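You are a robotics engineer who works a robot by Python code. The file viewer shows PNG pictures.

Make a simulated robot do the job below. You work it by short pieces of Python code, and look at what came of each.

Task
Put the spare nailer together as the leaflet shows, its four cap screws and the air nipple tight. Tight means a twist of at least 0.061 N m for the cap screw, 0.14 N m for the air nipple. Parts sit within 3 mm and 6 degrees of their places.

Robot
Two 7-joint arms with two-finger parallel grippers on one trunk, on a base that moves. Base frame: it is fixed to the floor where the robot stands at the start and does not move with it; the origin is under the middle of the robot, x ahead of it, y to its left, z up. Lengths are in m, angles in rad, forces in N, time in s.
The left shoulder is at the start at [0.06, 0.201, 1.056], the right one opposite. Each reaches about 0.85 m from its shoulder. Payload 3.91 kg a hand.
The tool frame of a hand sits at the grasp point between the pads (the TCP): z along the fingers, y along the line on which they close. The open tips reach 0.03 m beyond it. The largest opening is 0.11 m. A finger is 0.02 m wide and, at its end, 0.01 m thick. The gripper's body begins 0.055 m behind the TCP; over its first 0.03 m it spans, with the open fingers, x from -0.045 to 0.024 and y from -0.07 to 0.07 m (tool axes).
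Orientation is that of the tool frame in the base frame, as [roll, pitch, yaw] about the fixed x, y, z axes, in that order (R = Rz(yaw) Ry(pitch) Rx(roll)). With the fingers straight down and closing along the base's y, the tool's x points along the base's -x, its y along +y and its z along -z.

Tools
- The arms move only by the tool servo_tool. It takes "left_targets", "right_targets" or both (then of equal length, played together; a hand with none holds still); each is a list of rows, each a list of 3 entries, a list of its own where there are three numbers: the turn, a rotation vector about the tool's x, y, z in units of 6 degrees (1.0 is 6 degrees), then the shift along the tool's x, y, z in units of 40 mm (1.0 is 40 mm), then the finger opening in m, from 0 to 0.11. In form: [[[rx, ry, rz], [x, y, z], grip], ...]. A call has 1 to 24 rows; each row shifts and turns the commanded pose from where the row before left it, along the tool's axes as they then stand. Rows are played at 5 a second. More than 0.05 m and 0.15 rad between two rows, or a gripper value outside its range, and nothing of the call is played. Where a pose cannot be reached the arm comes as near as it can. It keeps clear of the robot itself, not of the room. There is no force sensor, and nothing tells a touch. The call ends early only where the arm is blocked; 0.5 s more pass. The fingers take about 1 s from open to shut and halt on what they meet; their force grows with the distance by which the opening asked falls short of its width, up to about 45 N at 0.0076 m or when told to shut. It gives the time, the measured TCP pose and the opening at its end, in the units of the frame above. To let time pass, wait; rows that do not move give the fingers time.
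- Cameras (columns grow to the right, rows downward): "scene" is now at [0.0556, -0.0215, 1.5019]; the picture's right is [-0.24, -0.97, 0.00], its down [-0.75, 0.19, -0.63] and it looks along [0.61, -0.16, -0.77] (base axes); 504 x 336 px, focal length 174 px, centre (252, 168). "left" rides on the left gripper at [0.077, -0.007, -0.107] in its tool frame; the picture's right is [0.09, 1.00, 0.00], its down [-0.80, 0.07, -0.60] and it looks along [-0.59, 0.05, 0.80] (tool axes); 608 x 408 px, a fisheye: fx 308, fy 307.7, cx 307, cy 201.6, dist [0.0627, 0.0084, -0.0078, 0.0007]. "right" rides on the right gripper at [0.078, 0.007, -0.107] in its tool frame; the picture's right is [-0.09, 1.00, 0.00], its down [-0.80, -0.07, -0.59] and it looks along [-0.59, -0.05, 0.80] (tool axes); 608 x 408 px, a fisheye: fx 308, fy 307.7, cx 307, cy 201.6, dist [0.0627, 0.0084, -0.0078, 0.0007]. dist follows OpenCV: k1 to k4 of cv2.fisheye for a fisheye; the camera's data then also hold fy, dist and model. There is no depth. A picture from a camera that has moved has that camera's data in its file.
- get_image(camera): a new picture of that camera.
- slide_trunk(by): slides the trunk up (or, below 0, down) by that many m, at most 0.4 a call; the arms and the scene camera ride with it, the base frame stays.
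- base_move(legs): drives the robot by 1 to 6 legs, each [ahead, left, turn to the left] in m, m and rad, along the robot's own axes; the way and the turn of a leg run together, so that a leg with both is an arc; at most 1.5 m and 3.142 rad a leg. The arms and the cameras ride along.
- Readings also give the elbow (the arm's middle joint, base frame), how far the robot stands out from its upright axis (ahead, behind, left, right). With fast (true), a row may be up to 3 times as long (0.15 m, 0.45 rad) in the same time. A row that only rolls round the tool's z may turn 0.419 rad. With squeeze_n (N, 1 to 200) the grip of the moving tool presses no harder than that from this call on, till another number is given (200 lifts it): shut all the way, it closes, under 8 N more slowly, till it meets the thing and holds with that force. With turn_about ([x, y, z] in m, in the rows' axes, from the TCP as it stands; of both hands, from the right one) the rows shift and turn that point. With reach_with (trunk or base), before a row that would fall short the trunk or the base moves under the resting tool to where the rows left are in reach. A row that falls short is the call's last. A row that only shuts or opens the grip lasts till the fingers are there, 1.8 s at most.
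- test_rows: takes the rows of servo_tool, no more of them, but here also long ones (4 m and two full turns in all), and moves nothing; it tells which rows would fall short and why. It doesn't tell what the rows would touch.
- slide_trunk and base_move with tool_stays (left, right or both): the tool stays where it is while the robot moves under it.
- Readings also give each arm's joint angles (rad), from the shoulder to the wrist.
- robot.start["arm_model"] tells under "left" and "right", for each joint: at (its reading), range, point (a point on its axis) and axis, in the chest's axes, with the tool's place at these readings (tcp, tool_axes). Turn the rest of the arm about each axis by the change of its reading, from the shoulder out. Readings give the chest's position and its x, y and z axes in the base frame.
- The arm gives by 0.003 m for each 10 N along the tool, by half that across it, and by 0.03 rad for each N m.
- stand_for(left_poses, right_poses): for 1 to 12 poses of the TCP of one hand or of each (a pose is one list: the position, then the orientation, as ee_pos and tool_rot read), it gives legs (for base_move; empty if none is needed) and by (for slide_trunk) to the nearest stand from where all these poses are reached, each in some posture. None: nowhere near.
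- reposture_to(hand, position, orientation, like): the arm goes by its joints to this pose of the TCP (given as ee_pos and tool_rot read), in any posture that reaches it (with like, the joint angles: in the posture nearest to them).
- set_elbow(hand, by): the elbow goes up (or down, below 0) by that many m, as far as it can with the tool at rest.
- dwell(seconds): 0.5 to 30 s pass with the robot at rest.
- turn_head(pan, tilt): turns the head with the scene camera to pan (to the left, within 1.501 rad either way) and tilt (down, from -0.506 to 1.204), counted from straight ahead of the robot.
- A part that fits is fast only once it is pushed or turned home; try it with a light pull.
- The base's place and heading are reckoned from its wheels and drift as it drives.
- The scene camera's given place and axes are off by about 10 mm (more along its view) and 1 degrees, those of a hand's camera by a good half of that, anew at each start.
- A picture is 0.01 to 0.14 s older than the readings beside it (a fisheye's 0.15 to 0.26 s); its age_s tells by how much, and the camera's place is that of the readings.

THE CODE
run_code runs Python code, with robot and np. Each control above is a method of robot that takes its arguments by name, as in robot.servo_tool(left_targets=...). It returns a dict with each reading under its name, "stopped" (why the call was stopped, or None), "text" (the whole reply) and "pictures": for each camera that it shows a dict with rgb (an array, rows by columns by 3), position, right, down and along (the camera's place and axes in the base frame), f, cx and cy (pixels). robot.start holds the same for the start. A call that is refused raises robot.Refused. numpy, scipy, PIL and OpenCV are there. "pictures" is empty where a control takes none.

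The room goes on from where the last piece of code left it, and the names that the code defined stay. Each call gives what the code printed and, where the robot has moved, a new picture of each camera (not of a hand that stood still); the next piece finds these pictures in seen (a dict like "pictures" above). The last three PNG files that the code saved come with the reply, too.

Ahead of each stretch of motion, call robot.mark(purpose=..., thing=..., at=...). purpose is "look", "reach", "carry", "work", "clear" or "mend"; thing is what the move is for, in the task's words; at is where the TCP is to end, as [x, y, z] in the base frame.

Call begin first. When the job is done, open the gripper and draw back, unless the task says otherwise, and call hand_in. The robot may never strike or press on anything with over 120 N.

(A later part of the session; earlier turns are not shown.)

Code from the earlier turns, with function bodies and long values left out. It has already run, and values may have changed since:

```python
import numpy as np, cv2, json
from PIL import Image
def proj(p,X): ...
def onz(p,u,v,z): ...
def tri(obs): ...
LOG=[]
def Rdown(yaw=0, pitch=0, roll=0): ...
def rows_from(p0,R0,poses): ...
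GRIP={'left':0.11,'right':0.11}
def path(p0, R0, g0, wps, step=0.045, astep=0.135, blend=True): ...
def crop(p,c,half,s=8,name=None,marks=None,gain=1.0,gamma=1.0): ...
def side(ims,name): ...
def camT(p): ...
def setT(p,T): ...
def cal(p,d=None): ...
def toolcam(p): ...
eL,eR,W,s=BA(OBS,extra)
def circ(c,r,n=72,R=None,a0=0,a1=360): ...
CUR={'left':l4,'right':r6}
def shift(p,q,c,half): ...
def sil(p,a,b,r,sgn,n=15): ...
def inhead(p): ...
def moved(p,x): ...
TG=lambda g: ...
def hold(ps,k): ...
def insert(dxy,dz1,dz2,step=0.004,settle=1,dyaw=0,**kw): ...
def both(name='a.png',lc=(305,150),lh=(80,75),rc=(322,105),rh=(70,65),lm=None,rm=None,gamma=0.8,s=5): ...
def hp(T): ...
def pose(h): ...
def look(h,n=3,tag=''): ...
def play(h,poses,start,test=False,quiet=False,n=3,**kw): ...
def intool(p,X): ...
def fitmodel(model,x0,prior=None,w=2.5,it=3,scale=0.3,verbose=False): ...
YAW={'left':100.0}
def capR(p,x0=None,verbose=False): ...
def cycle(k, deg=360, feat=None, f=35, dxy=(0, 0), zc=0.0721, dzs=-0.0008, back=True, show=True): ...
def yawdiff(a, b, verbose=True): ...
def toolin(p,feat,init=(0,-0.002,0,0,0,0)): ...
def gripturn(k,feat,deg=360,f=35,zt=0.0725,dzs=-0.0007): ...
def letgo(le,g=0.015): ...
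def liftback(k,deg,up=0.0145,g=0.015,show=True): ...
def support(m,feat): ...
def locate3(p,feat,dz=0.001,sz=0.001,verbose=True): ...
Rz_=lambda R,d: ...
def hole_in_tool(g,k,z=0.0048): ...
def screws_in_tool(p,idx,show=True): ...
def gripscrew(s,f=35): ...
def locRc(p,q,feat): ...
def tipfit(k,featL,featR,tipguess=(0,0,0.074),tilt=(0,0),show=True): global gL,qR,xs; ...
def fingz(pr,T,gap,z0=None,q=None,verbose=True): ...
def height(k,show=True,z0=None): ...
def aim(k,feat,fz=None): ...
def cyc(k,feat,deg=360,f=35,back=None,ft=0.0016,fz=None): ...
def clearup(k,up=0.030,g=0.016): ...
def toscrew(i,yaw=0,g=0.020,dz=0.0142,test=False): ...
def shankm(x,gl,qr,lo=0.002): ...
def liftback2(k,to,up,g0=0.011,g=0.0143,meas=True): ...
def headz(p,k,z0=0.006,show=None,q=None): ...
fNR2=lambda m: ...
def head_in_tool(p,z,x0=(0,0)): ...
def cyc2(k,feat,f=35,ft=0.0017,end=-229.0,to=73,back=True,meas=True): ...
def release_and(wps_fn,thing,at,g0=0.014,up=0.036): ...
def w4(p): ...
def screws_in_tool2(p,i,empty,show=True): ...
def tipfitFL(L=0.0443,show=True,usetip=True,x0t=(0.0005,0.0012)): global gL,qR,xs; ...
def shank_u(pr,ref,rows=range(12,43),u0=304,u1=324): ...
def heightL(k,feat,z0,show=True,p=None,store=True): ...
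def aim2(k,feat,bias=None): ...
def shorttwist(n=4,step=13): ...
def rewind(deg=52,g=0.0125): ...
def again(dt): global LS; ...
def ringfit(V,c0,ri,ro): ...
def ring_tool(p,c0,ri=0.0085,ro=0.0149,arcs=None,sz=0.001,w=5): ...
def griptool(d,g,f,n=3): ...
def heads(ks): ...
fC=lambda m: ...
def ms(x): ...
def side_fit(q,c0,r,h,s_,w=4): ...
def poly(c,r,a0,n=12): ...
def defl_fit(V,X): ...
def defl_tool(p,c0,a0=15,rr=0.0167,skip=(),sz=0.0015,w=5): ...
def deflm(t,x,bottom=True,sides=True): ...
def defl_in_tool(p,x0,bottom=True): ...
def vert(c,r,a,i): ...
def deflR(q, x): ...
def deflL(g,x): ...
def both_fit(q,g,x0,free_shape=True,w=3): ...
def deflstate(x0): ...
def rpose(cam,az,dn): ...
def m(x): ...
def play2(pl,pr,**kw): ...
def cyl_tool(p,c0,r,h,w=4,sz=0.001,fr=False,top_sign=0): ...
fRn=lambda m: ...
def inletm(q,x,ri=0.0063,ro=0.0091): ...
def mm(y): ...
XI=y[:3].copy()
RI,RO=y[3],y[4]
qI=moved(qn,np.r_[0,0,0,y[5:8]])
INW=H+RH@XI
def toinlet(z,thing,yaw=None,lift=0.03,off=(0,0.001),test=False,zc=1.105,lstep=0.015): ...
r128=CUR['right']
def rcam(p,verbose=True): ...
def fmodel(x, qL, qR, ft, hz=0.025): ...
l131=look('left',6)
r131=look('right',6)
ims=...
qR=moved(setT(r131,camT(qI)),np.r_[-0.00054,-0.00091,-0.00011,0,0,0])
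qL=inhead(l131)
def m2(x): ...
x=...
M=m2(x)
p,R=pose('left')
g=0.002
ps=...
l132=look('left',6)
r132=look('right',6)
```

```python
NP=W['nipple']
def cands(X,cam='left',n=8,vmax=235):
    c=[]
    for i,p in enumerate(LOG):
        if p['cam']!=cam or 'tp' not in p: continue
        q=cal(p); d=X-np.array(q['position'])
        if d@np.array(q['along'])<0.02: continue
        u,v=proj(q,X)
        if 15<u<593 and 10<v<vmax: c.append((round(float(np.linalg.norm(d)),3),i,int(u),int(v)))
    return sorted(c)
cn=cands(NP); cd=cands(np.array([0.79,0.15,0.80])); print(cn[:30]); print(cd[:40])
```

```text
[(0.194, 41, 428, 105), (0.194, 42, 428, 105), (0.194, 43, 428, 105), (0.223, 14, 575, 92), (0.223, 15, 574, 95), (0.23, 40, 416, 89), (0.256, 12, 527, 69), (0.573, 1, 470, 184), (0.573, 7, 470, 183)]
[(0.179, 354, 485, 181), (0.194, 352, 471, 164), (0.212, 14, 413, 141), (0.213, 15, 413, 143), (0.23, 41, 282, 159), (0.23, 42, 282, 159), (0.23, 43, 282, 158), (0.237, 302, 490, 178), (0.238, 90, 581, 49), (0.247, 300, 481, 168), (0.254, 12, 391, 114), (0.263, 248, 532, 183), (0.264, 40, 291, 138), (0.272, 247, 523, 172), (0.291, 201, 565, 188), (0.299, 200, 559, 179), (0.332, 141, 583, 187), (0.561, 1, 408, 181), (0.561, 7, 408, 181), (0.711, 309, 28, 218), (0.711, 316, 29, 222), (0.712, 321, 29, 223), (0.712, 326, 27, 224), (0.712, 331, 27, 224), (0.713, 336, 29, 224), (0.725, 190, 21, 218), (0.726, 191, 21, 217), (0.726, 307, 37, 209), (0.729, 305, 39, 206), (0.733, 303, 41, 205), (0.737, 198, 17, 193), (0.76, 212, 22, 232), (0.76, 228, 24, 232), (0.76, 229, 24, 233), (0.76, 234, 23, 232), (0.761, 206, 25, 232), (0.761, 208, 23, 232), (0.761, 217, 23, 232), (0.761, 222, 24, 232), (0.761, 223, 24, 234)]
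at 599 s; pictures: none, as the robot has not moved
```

```python
ims=[crop(LOG[i],(u,v),(35,35),7,gamma=0.8) for _,i,u,v in (cn[0],cn[3],cn[5],cn[6])]
im2=[crop(LOG[i],(u,v),(35,35),7,gamma=0.8) for _,i,u,v in (cd[0],cd[2],cd[4],cd[8])]
Image.fromarray(np.vstack([np.hstack(ims),np.hstack(im2)])).save('b.png')
side([cv2.resize(LOG[i]['rgb'],None,fx=1.6,fy=1.6,interpolation=cv2.INTER_CUBIC) for i in (41,14)],'c.png')
```

```text
at 599 s; pictures: b.png, c.png
```

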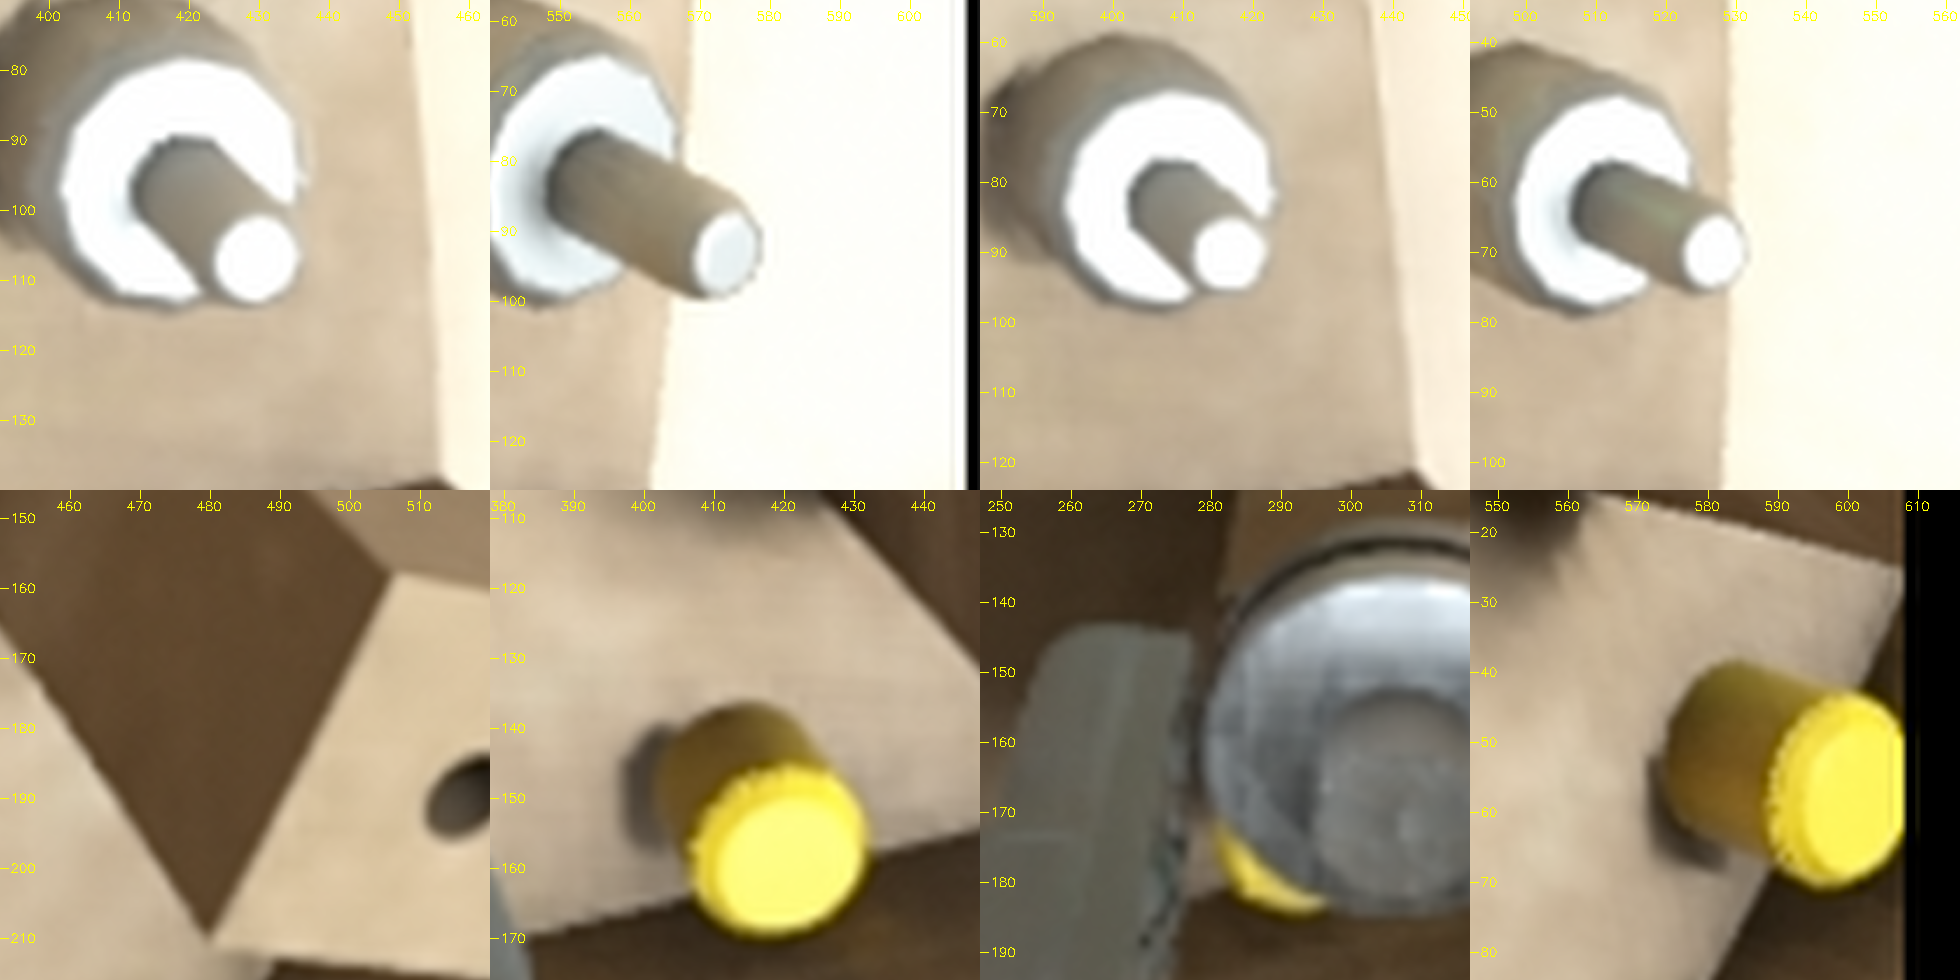

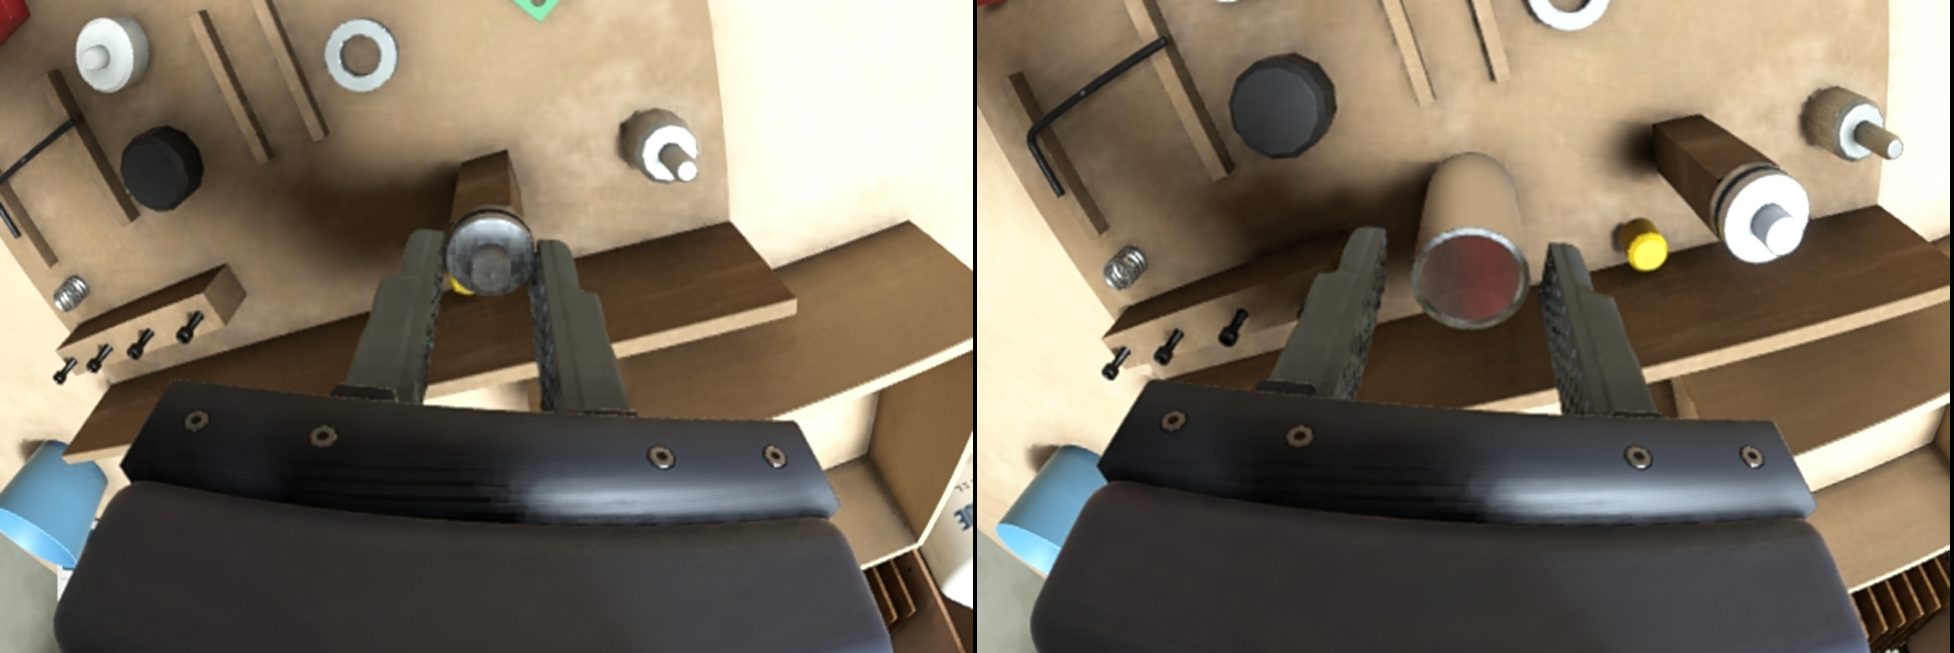

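```python
C=lambda i:cal(LOG[i])
Xs,e=tri([(C(41),429.7,107),(C(14),574,93),(C(40),416.8,90.7),(C(12),527,70)]); print('stem top',Xs,e)
Xb,e=tri([(C(41),419,96),(C(14),555,82),(C(40),408,82.5),(C(12),511.3,62.7)]); print('body top',Xb,e)
def yellow(p,c,h=30):
    im=p['rgb'].astype(float); u0,v0=max(0,int(c[0]-h)),max(0,int(c[1]-h)); s=im[v0:int(c[1]+h),u0:int(c[0]+h)]
    y=np.minimum(s[...,0],s[...,1])-s[...,2]; m=(y>70)&(s[...,1]>0.75*s[...,1][y>70].max()) if (y>70).any() else y>70
    if m.sum()<10: return None
    vv,uu=np.nonzero(m); return uu.mean()+u0,vv.mean()+v0,int(m.sum())
obs=[]
for d,i,u,v in cd[:17]:
    y=yellow(LOG[i],(u,v)); print(i,d,y and np.round(y,1))
    if y and i not in (41,42,43,90,40): obs.append((C(i),y[0],y[1]))
Xd,e=tri(obs); print(Xd,e)
```

```text
stem top [0.7649 0.2528 0.8279] [0.0005, 0.0002, 0.0004, 0.0004]
body top [0.7641 0.2519 0.8087] [0.0007, 0.0003, 0.0004, 0.0006]
354 0.179 None
352 0.194 None
14 0.212 [419.6 156.9 394. ]
15 0.213 [420.6 157.7 368. ]
41 0.23 [286.9 179.4  28. ]
42 0.23 [287.5 179.7  33. ]
43 0.23 None
302 0.237 [492.4 195.3 258. ]
90 0.238 [599.1  56.  353. ]
300 0.247 [482.2 185.9 249. ]
12 0.254 [397.5 128.7 278. ]
248 0.263 [533.6 199.  203. ]
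40 0.264 [297.7 153.9 154. ]
247 0.272 [524.8 187.2 194. ]
201 0.291 [565.8 204.2 156. ]
200 0.299 [558.6 194.9 162. ]
141 0.332 [581.8 200.1 126. ]
[0.8003 0.1525 0.8058] [0.0008, 0.0014, 0.0006, 0.0008, 0.0005, 0.0009, 0.0004, 0.001, 0.0012, 0.0014]
at 599 s; pictures: none, as the robot has not moved
```

```python
W['nipple']=np.array([0.7645,0.2523,0.828]); W['nbody']=Xb; W['dust']=Xd
def frominlet(xy,z,yaw,g,thing,test=False,lift=0.03,zc=1.085,g0=None,pre=None):
    p,R=pose('left'); g0=GRIP['left'] if g0 is None else g0; y0=YAW['left']; xy=np.array(xy[:2]); d=xy-p[:2]; L=np.linalg.norm(d); d/=L
    Y=lambda f:Rdown(y0+f*(yaw-y0))
    wps=[(p+[0,0,lift],R,g0,0.022),(np.r_[p[:2]+d*0.10,zc],Y(0.14),g),(np.r_[p[:2]+d*0.25,zc],Y(0.32),g),(np.r_[p[:2]+d*(0.25+L-0.06)/2,(zc+z+0.09)/2+0.01],Y(0.62),g),(np.r_[xy-d*0.06,z+0.075],Y(0.92),g),(np.r_[xy,z],Y(1),g,0.03)]
    ps=(pre or [])+hold(path(p,R,g0,wps,astep=0.145),2)
    if test:
        print(len(ps),robot.test_rows(left_targets=rows_from(p,R,[w[:3] for w in wps]))['text']); return
    robot.mark(purpose='reach',thing=thing,at=[float(xy[0]),float(xy[1]),float(z)])
    r=play('left',ps,(p,R)); YAW['left']=yaw; look('right',6); return r
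frominlet(W['nipple'],0.866,45,0.04,'air nipple',test=True)
```

```text
28 every row is in reach
at 599 s; pictures: scene
```

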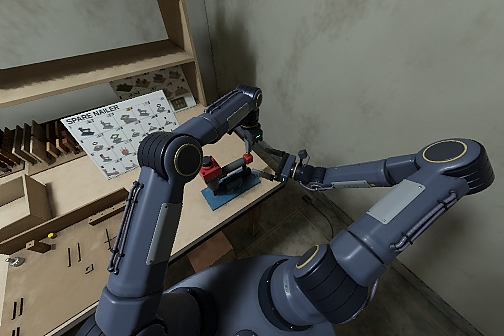

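```python
r=frominlet(W['nipple'],0.866,45,0.04,'air nipple')
l133=look('left',6); r133=CUR['right']
side([crop(l133,(305,140),(60,55),8,gamma=0.9),crop(r133,(348,120),(40,45),9,gamma=0.8)],'a.png')
```

```text
t=605.7 left [0.7656 0.2501 0.8663] gap 0.0403 err mm [ 1.1 -2.2  0.3] deg [-0.26  0.26 -0.09] q [0.836, 0.963, -0.552, 0.672, 0.305, 1.267, 0.019]
at 606 s; pictures: scene, left, a.png
```

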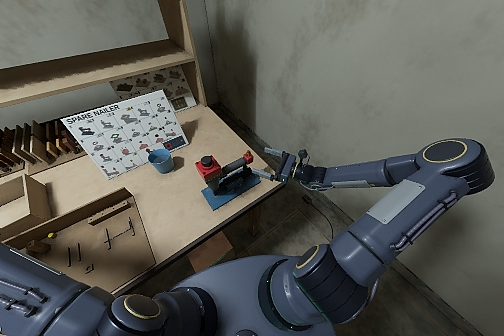

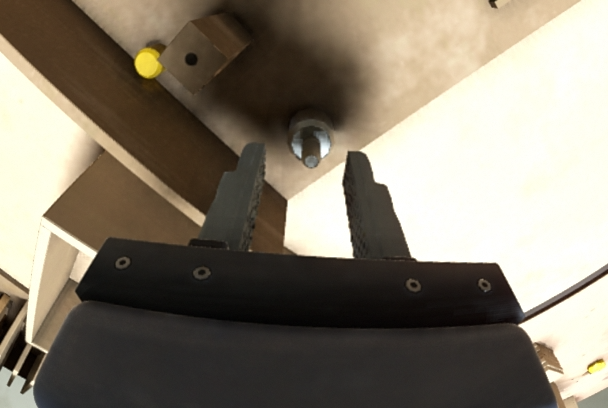

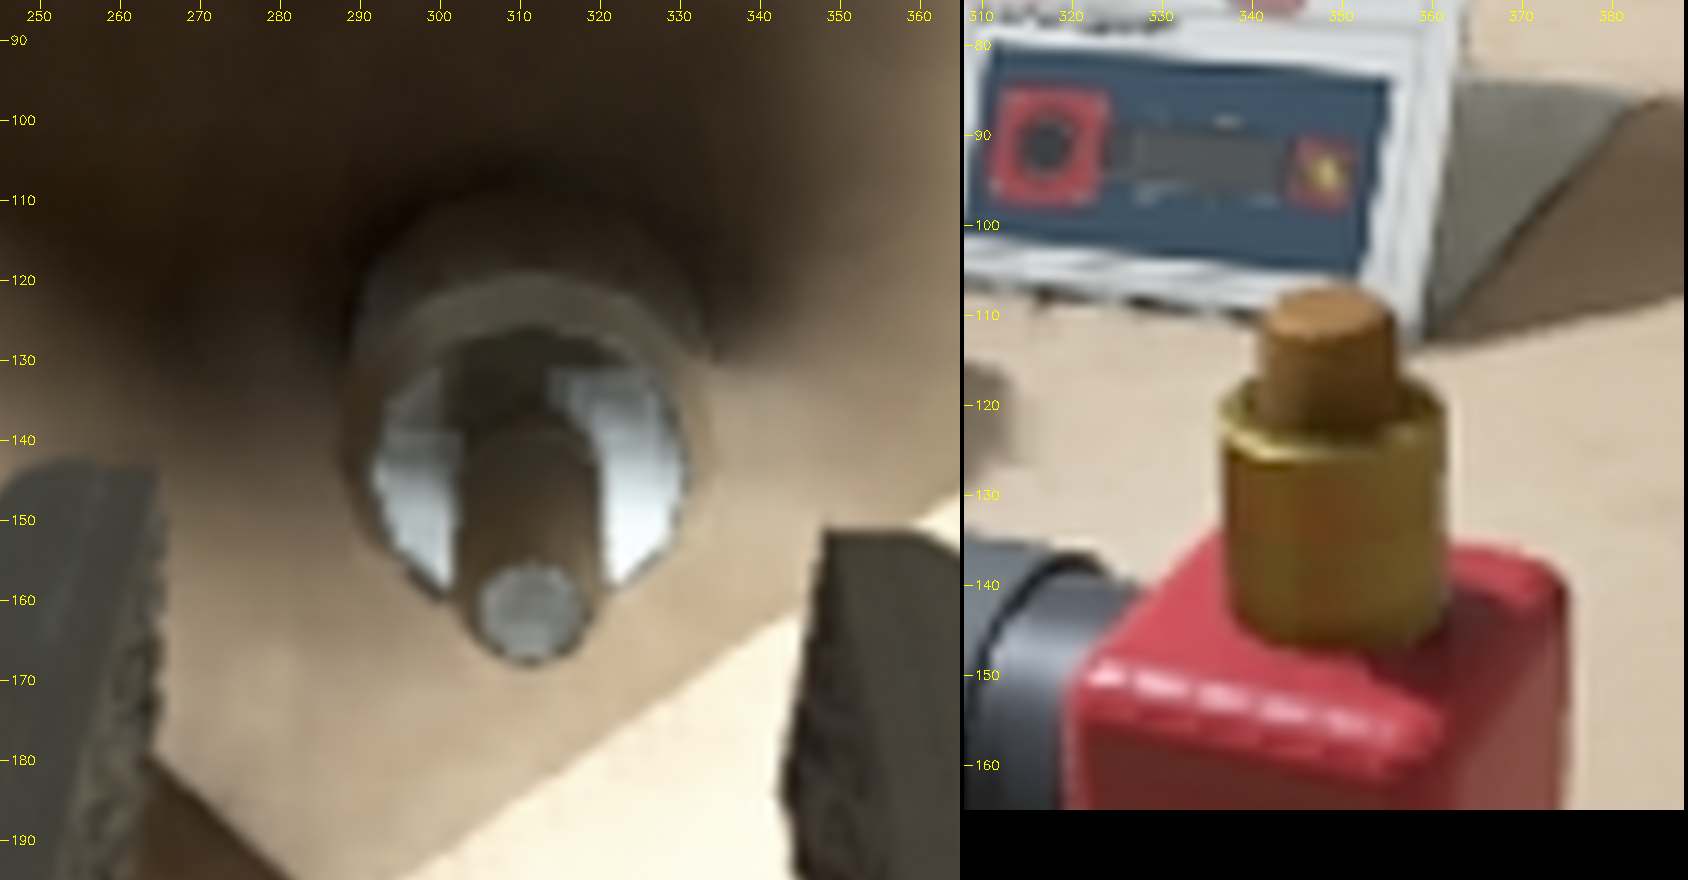

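```python
q=cal(l133); t=toolcam(l133)
Xs,e=tri([(C(41),429.7,107),(C(14),574,93),(C(40),416.8,90.7),(C(12),527,70),(q,311.3,161.3)]); print(Xs,e)
Xb,e=tri([(C(41),419,96),(C(14),555,82),(C(40),408,82.5),(C(12),511.3,62.7),(q,311,144)]); print(Xb,e)
s0=intool(l133,onz(q,311.3,161.3,Xs[2])); b0=intool(l133,onz(q,311,144,Xb[2])); print(np.round(s0*1e3,1),np.round(b0*1e3,1), 'mat in tool',intool(l133,np.r_[Xs[:2],0.7865]))
def nipm(t,x,rs=0.0047):
    # x: axis xy, z of stem top, stem len, top face r, body r, chamfer height
    s=np.array(x[:3]); b=s+[0,0,x[3]]; v=t['position']-s; a=np.degrees(np.arctan2(v[1],v[0]))
    out=[(t,circ(s,0.0034,20),dict(ctr=s,sign=-1))]
    out+=[(t,circ(b,x[4],8,a0=a+sg*40,a1=a+sg*130),dict(ctr=b,sign=-1)) for sg in (1,-1)]
    out+=[(t,circ(b,x[4],8,a0=a-25,a1=a+25),dict(ctr=b,sign=1))]
    out+=[(t,circ(b+[0,0,x[6]],x[5],12,a0=a-50,a1=a+50),dict(ctr=b,sign=-1,thr=2))]
    out+=[(t,sil(t,s+[0,0,0.005],s+[0,0,0.016],x[7],s_,8),dict(ctr=s+[0,0,0.01],sign=1)) for s_ in (1,-1)]
    out+=[(t,sil(t,b+[0,0,0.004],b+[0,0,0.012],x[5],s_,8),dict(ctr=b+[0,0,0.008],thr=1.5)) for s_ in (1,-1)]
    return out
x=fitmodel(lambda x:nipm(t,x),np.r_[s0,0.019,0.0105,0.0128,0.003,0.0047],lambda x:[(x[2]-s0[2])/0.001,(x[6]-0.003)/0.002],w=2.5,it=4,verbose=True); print(np.round(x*1e3,2)); xn=x
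crop(l133,(311,138),(35,38),14,'a.png',marks=[(proj(t,X),(0,255,0)) for _,X,o in nipm(t,x)],gamma=0.6);
```

```text
[0.765  0.2535 0.8276] [0.0005, 0.0005, 0.001, 0.0005, 0.002]
[0.7643 0.2528 0.8081] [0.0004, 0.0001, 0.0011, 0.001, 0.0021]
[-3.3  3.5 38.6] [-2.6  3.3 58.1] mat in tool [-0.002   0.0019  0.0797]
  curves (n, mean px): [(20, 0.13), (7, 0.15), (8, 0.15), (8, -0.15), (5, -0.26), (8, -0.04), (8, 0.05), (8, 1.09), (8, -0.2)]
[-3.31  3.39 38.86 21.   11.37 10.85  5.59  5.42]
at 606 s; pictures: a.png
```

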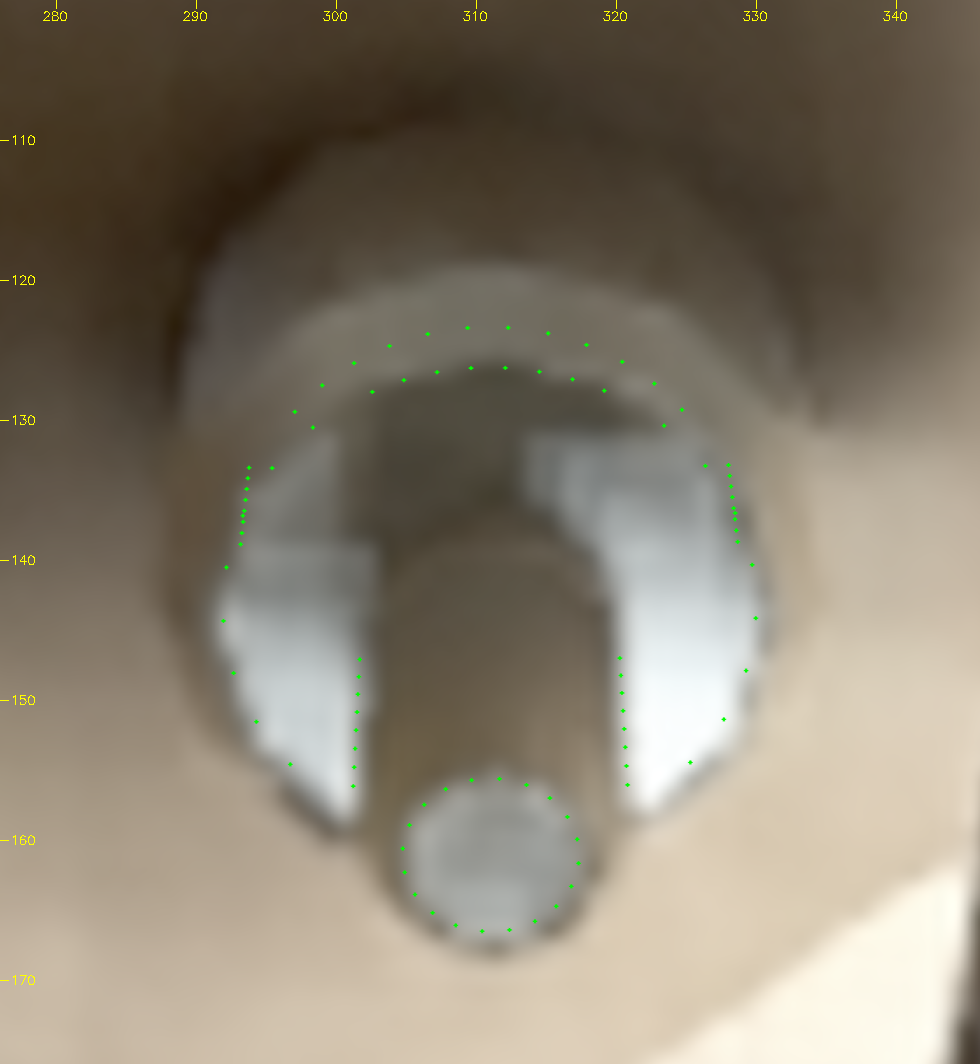

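```python
c=np.array([xn[0],xn[1]])
for u,v,dz in ((311,119,0.0035),(299.5,122.5,0.0035),(323,122.5,0.0035),(291.5,130,0.0035),(291.7,144.5,0),(331,144,0),(294.5,153,0),(328.5,153,0)):
    X=onz(t,u,v,xn[2]+xn[3]+dz); d=X[:2]-c; print(round(np.degrees(np.arctan2(d[1],d[0]))%30,1),round(np.linalg.norm(d)*1e3,1),end=' | ')
p,R=pose('left'); d=R@np.array([-0.0032,0.0032,0.042]); R1=Rz_(R,9); g=0.036
tg=p+d; robot.mark(purpose='reach',thing='air nipple',at=[float(v) for v in tg])
lat=d*[1,1,0]; dz=d*[0,0,1]
ps=[(p+lat*0.8+dz*0.12,Rz_(R,4),g),(p+lat+dz*0.42,Rz_(R,8),g),(p+lat+dz*0.72,R1,g),(p+lat+dz*0.92,R1,g),(p+d,R1,g),(p+d,R1,g),(p+d,R1,0.0),(p+d,R1,0.0)]
r=play('left',ps,(p,R),squeeze_n=25); YAW['left']-=9
l134=look('left',6); crop(l134,(303,180),(60,55),8,'a.png',gamma=0.6);
```

```text
24.5 14.5 | 25.8 14.0 | 24.3 14.2 | 27.4 13.8 | 22.2 11.5 | 25.0 12.0 | 22.5 11.8 | 24.8 12.4 | t=608.1 left [0.7653 0.2555 0.8226] gap 0.0279 err mm [ 0.8 -1.3 -1.4] deg [-0.23  0.42 -0.  ] q [0.88, 1.044, -0.511, 0.632, 0.293, 1.216, -0.134]
at 608 s; pictures: scene, left, a.png
```

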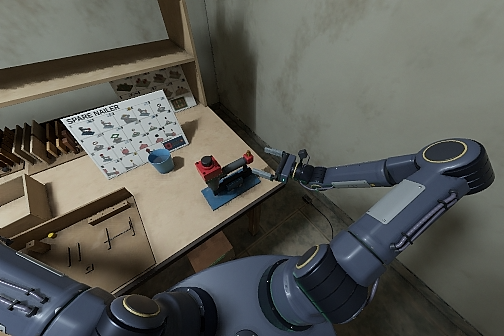

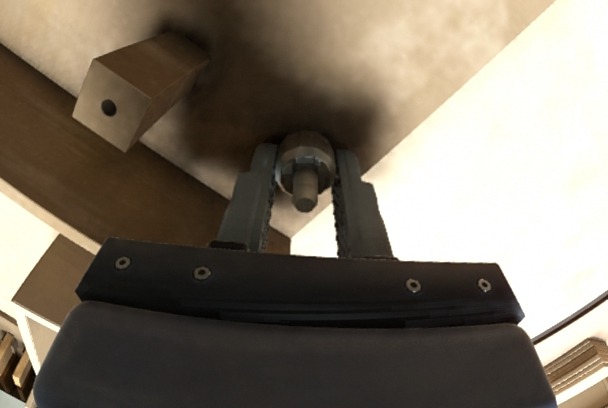

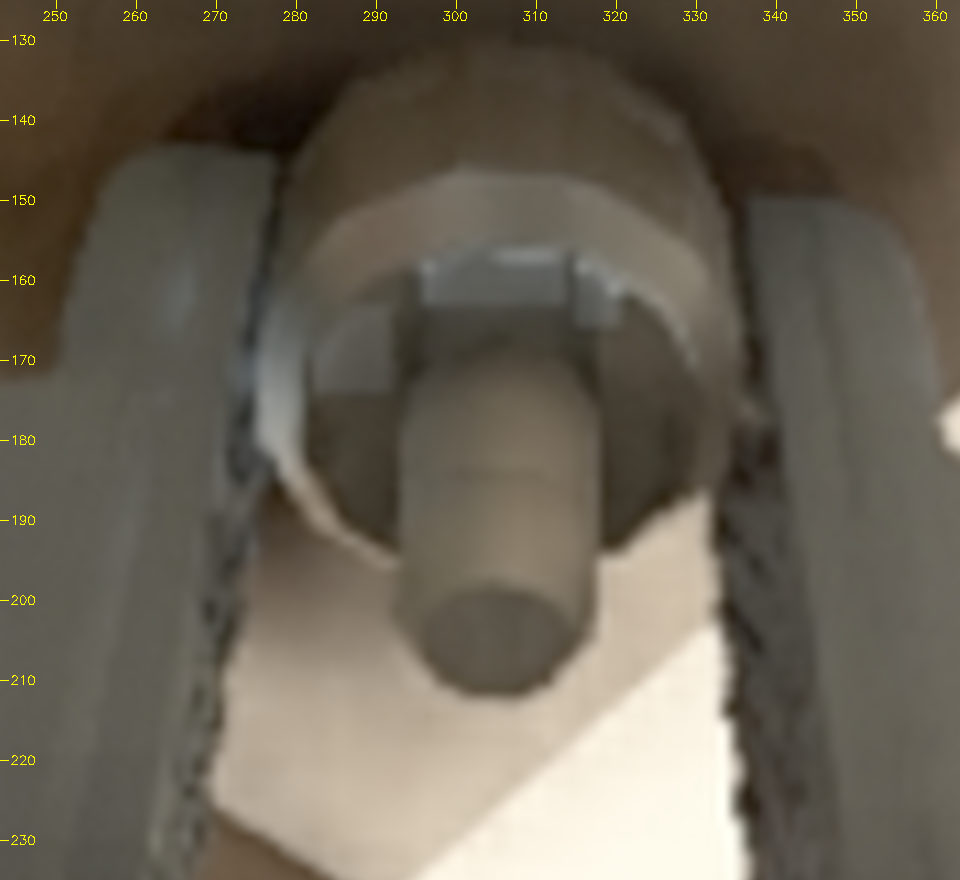

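```python
t=toolcam(l134)
s1=onz(t,304.7,205,-0.0045); b1=onz(t,305.5,176.5,0.0165); print(np.round(s1*1e3,1),np.round(b1*1e3,1))
toinlet(1.010,'air nipple',yaw=130,test=True,zc=1.10)
p,R=pose('left'); 
for z in (0.99,):
    wps=[(np.r_[p[:2],0.95],R,0),(np.r_[INW[:2],1.09],Rdown(100),0),(np.r_[INW[:2],z],Rdown(136),0)]+[(np.r_[INW[:2],z],Rdown(y),0) for y in range(106,-230,-30)]
    print(robot.test_rows(left_targets=rows_from(p,R,wps))['text'])
```

```text
[ 0.1  0.3 -4.5] [ 0.8  0.3 16.5]
30 every row is in reach
every row is in reach
at 608 s; pictures: scene
```

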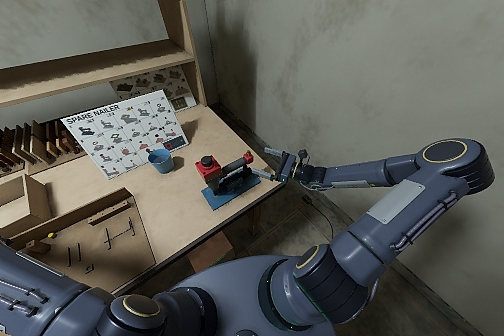

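```python
r=toinlet(1.010,'air nipple',yaw=132,zc=1.10,lift=0.04,off=(0,0.001),lstep=0.022)
l135=look('left',6); r135=CUR['right']
both(lc=(305,155),lh=(60,65),rc=(348,100),rh=(50,55),s=7)
```

```text
t=615.8 left [ 0.6065 -0.6242  1.0111] gap 0.0279 err mm [-0.9 -0.6  1.1] deg [-0.18 -0.06 -0.1 ] q [-0.97, 1.424, -1.321, 0.681, 0.955, 1.632, 2.995]
at 616 s; pictures: scene, left, a.png
```

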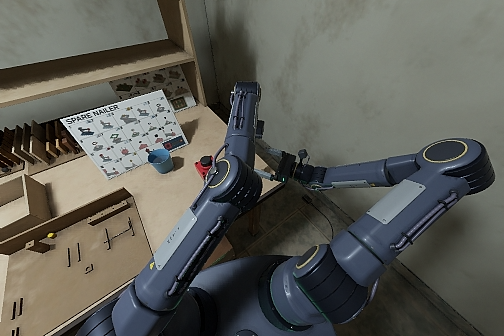

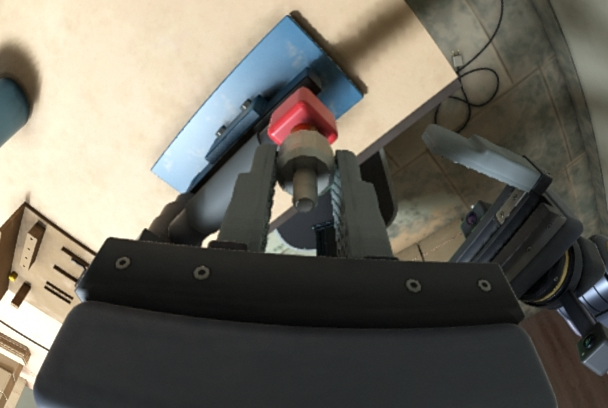

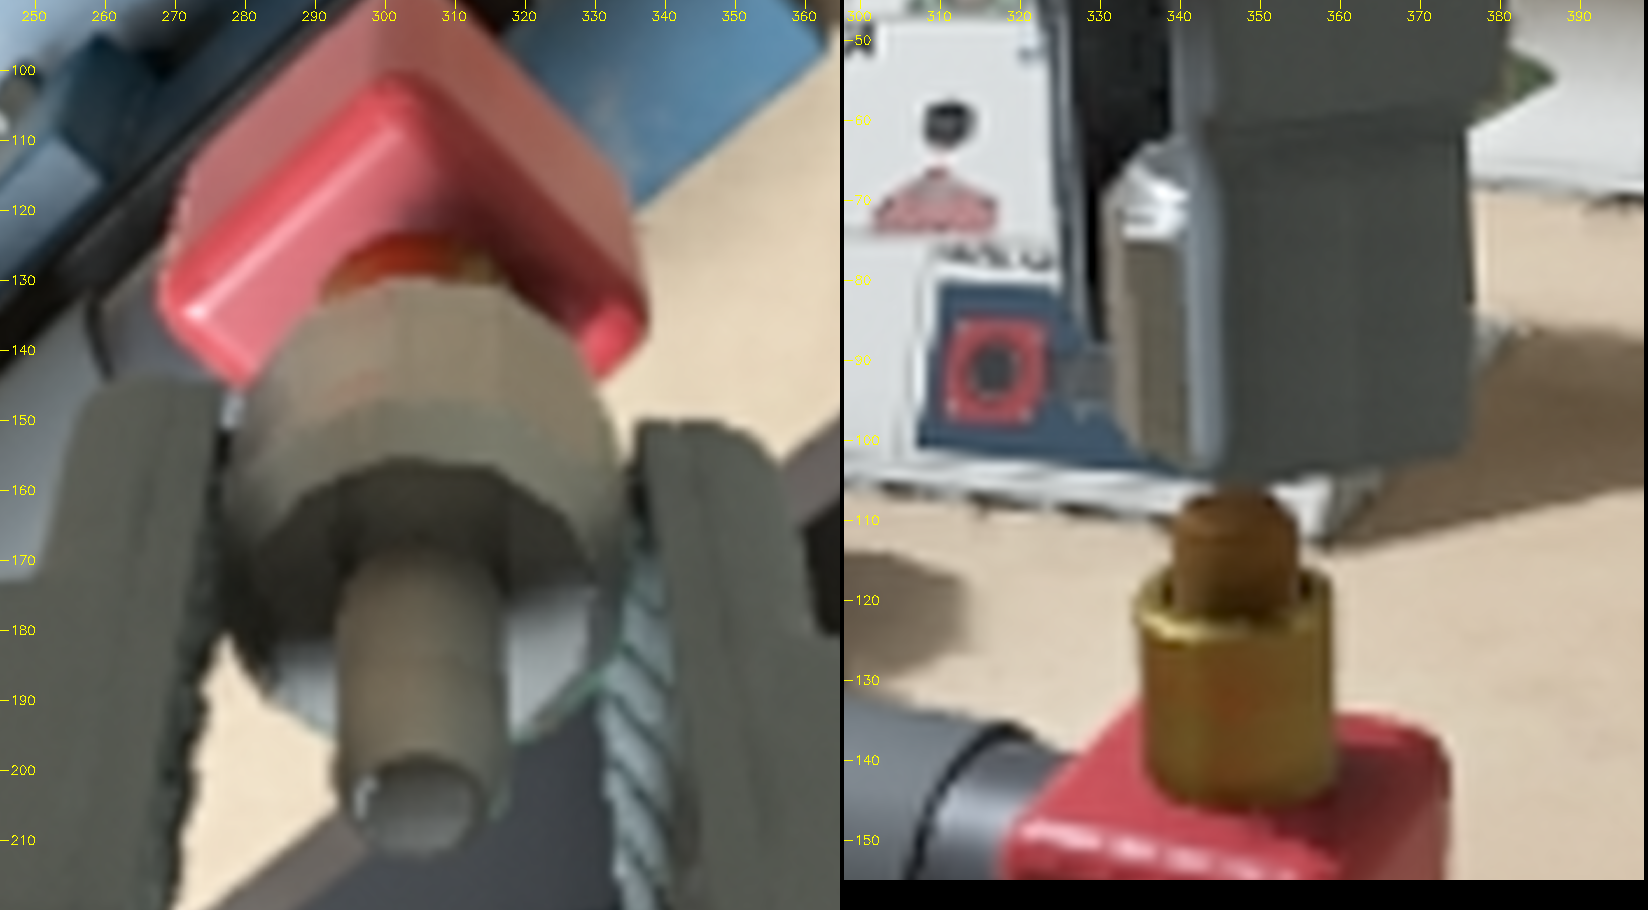

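```python
qR=rcam(r135); qL=inhead(l135); t=toolcam(l135)
def nip_tool(t,x,a0=15):
    # x: xy, z of body top, R, top-face r, chamfer h, body h, stem len
    b=np.array(x[:3]); out=[]
    for r,dz,sg in ((x[3],x[6],0),(x[3],x[5],0),(x[4],0,0)):
        E=poly(b+[0,0,dz],r,a0)
        for i in ((10,11,0) if dz==x[6] or dz==x[5] else (9,10,11,0,1)): out.append((E[i],dict(ctr=b+[0,0,dz],thr=2,sign=sg)))
    E=poly(b,x[4],a0); out+=[(E[i],dict(ctr=b,thr=2)) for i in (3,7)]
    s=b-[0,0,x[7]]
    out+=[(sil(t,s+[0,0,0.005],s+[0,0,0.016],0.0054,s_,8),dict(ctr=s+[0,0,0.01],thr=2)) for s_ in (1,-1)]
    out+=[(circ(s,0.0034,14,a0=-100,a1=100),dict(ctr=s,thr=2))]
    return out
x0=np.r_[0.0005,0.0003,0.0165,0.0146,0.0117,0.0035,0.020,0.021]
xN=fitmodel(lambda x:[(t,X,o) for X,o in nip_tool(t,x)],x0,lambda x:[(x[2]-x0[2])/0.001,(x[3]-x0[3])/0.0003],w=3,it=5,verbose=True); print(np.round(xN*1e3,2))
def m3(x):
    m=moved(qL,np.r_[x[:3],0,0,0]); T=TG(m); f=lambda V:(T[:3,:3]@np.atleast_2d(V).T).T+T[:3,3]
    base=XI-[0,0,0.01746]; aL=np.degrees(np.arctan2(*(m['position']-XI)[1::-1]))
    out=[(m,circ(base,RO*0.97,14,a0=aL-55,a1=aL+55),dict(ctr=base,thr=2))]
    top=f(xN[:3]+[0,0,xN[5]])[0]; bot=f(xN[:3]+[0,0,xN[6]])[0]; aR=np.degrees(np.arctan2(*(qR['position']-bot)[1::-1]))
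    S=[sil(qR,top+(bot-top)*0.1,bot+(top-bot)*0.1,xN[3]*0.983,s_,10) for s_ in (1,-1)]; S.sort(key=lambda s:proj(qR,s)[:,0].mean())
    out+=[(qR,S[0],dict(ctr=(top+bot)/2,sign=1))]
    Cc=circ(bot,xN[3]*0.983,30,a0=aR-75,a1=aR+75); uv=proj(qR,Cc); k=np.argsort(uv[:,0])[:9]; out+=[(qR,Cc[np.sort(k)],dict(ctr=bot+[0,0,0.005],sign=1))]
    return out,top,bot,T
x=fitmodel(lambda x:m3(x)[0],np.r_[0,-0.003,0],lambda x:x/0.005,w=5,it=5,verbose=True); M,top,bot,T=m3(x)
print(np.round(x*1e3,2),'bot-XI',np.round((bot-XI)*1e3,2),'tool',np.round((T[:3,3]-XI)*1e3,2),'cmd',np.round(hp(l135['C'])-XI*1e3,2), 'tilt',np.degrees(T[:2,2]))
both(lc=(305,160),lh=(50,60),rc=(348,100),rh=(40,50),s=8,lm=[(proj(m,X),(0,255,0)) for m,X,o in M if m['cam']=='left']+[(proj(t,X),(0,255,255)) for X,o in nip_tool(t,xN)],rm=[(proj(m,X),(0,255,0)) for m,X,o in M if m['cam']=='right'])
```

```text
curves (n, mean px): [(17, -0.95), (11, -0.25), (8, 0.51), (8, 0.26)]
right cam shift [-0.39 -1.04 -0.28]
  curves (n, mean px): [(4, -0.37), (4, 0.14), (4, 0.16), (4, -0.14), (4, -0.05), (4, 0.43), (4, -0.26), (4, 0.03), (4, 0.25), (4, 0.11), (4, -0.08), (4, 0.02), (1, 0.92), (8, -0.16), (8, 0.06), (13, 0.11)]
[ 1.11  0.34 15.78 14.49 11.74  3.24 22.31 21.02]
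  curves (n, mean px): [(12, 0.01), (0, None), (7, 0.01)]
[ 2.03 -3.68  2.86] bot-XI [ 1.99 -4.14 15.16] tool [ 1.51 -3.   53.24] cmd [ 0.02  1.   49.71] tilt [ 0.032  -0.1117]
at 616 s; pictures: a.png
```

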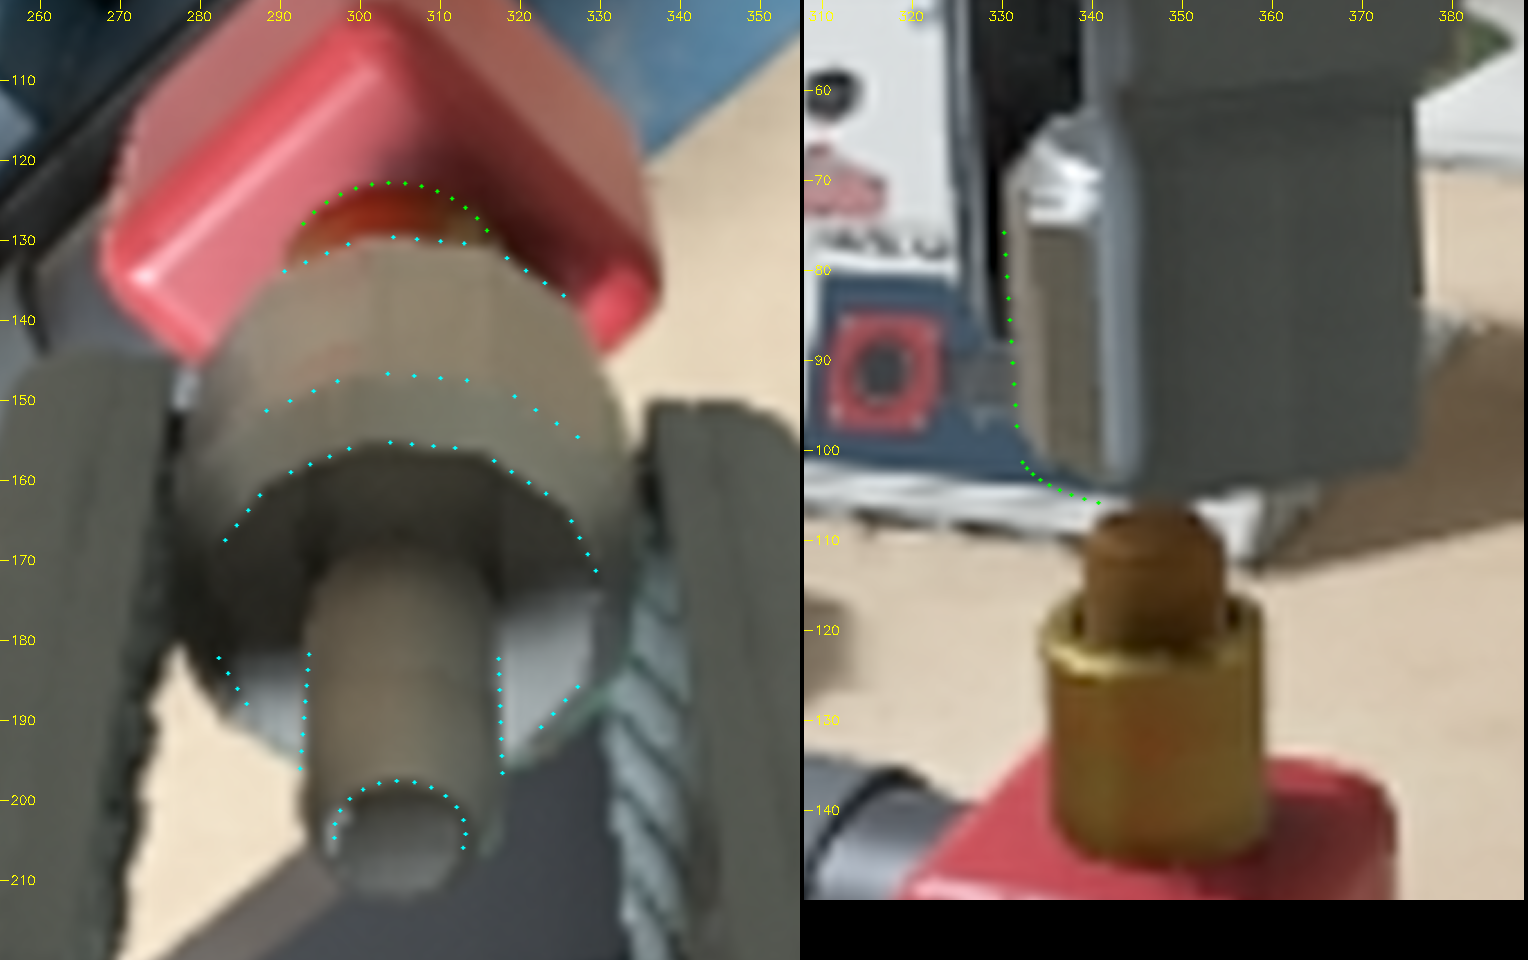

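```python
robot.mark(purpose='carry',thing='air nipple',at=[0.6057,-0.6207,0.992])
r=insert((-0.0017,0.0030),-0.003,-0.008,step=0.004,settle=1)
l136=look('left',6); r136=look('right',6)
def measN(lp,rp,x0,xN,show=True,sil_sign=0):
    qR=rcam(rp,False); qL=inhead(lp)
    def m3(x):
        m=moved(qL,np.r_[x[:3],0,0,0]); T=TG(m); f=lambda V:(T[:3,:3]@np.atleast_2d(V).T).T+T[:3,3]
        base=XI-[0,0,0.01746]; aL=np.degrees(np.arctan2(*(m['position']-XI)[1::-1]))
        out=[(m,circ(base,RO*0.97,14,a0=aL-50,a1=aL+50),dict(ctr=base,thr=2))]
        top=f(xN[:3]+[0,0,xN[5]])[0]; bot=f(xN[:3]+[0,0,xN[6]])[0]; aR=np.degrees(np.arctan2(*(qR['position']-bot)[1::-1]))
        S=[sil(qR,top+(bot-top)*0.1,bot+(top-bot)*0.1,xN[3]*0.983,s_,10) for s_ in (1,-1)]; S.sort(key=lambda s:proj(qR,s)[:,0].mean())
        out+=[(qR,S[0],dict(ctr=(top+bot)/2,sign=sil_sign))]
        Cc=circ(bot,xN[3]*0.983,30,a0=aR-75,a1=aR+75); uv=proj(qR,Cc); k=np.argsort(uv[:,0])[:9]; out+=[(qR,Cc[np.sort(k)],dict(ctr=bot+[0,0,0.005],sign=1))]
        return out,top,bot,T
    x=fitmodel(lambda x:m3(x)[0],x0,lambda x:(x-x0)/0.003,w=3,it=5,verbose=True); M,top,bot,T=m3(x)
    print(np.round(x*1e3,2),'bot-XI',np.round((bot-XI)*1e3,2),'tool',np.round((T[:3,3]-XI)*1e3,2),'cmd',np.round(hp(lp['C'])-XI*1e3,2), 'tilt',np.degrees(T[:2,2]))
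    if show: both(lc=(305,140),lh=(50,45),rc=(348,110),rh=(40,40),s=9,lm=[(proj(m,X),(0,255,0)) for m,X,o in M if m['cam']=='left'],rm=[(proj(m,X),(0,255,0)) for m,X,o in M if m['cam']=='right'])
    return x,bot-XI
x,e=measN(l136,r136,np.r_[0.002,-0.003,0.0028],xN)
```

```text
t=617.0 left [ 0.6048 -0.6203  1.0004] gap 0.0279 err mm [-0.8  0.4  1.4] deg [-0.25 -0.01 -0.14] q [-0.991, 1.429, -1.314, 0.737, 0.955, 1.6, 2.972] 
  curves (n, mean px): [(6, 0.01), (7, 0.14), (2, -0.02)]
[ 4.21 -2.98  2.02] bot-XI [2.54 0.13 3.46] tool [ 2.08  1.29 41.54] cmd [-1.68  4.   38.71] tilt [ 0.0045 -0.1504]
at 617 s; pictures: scene, left, a.png
```

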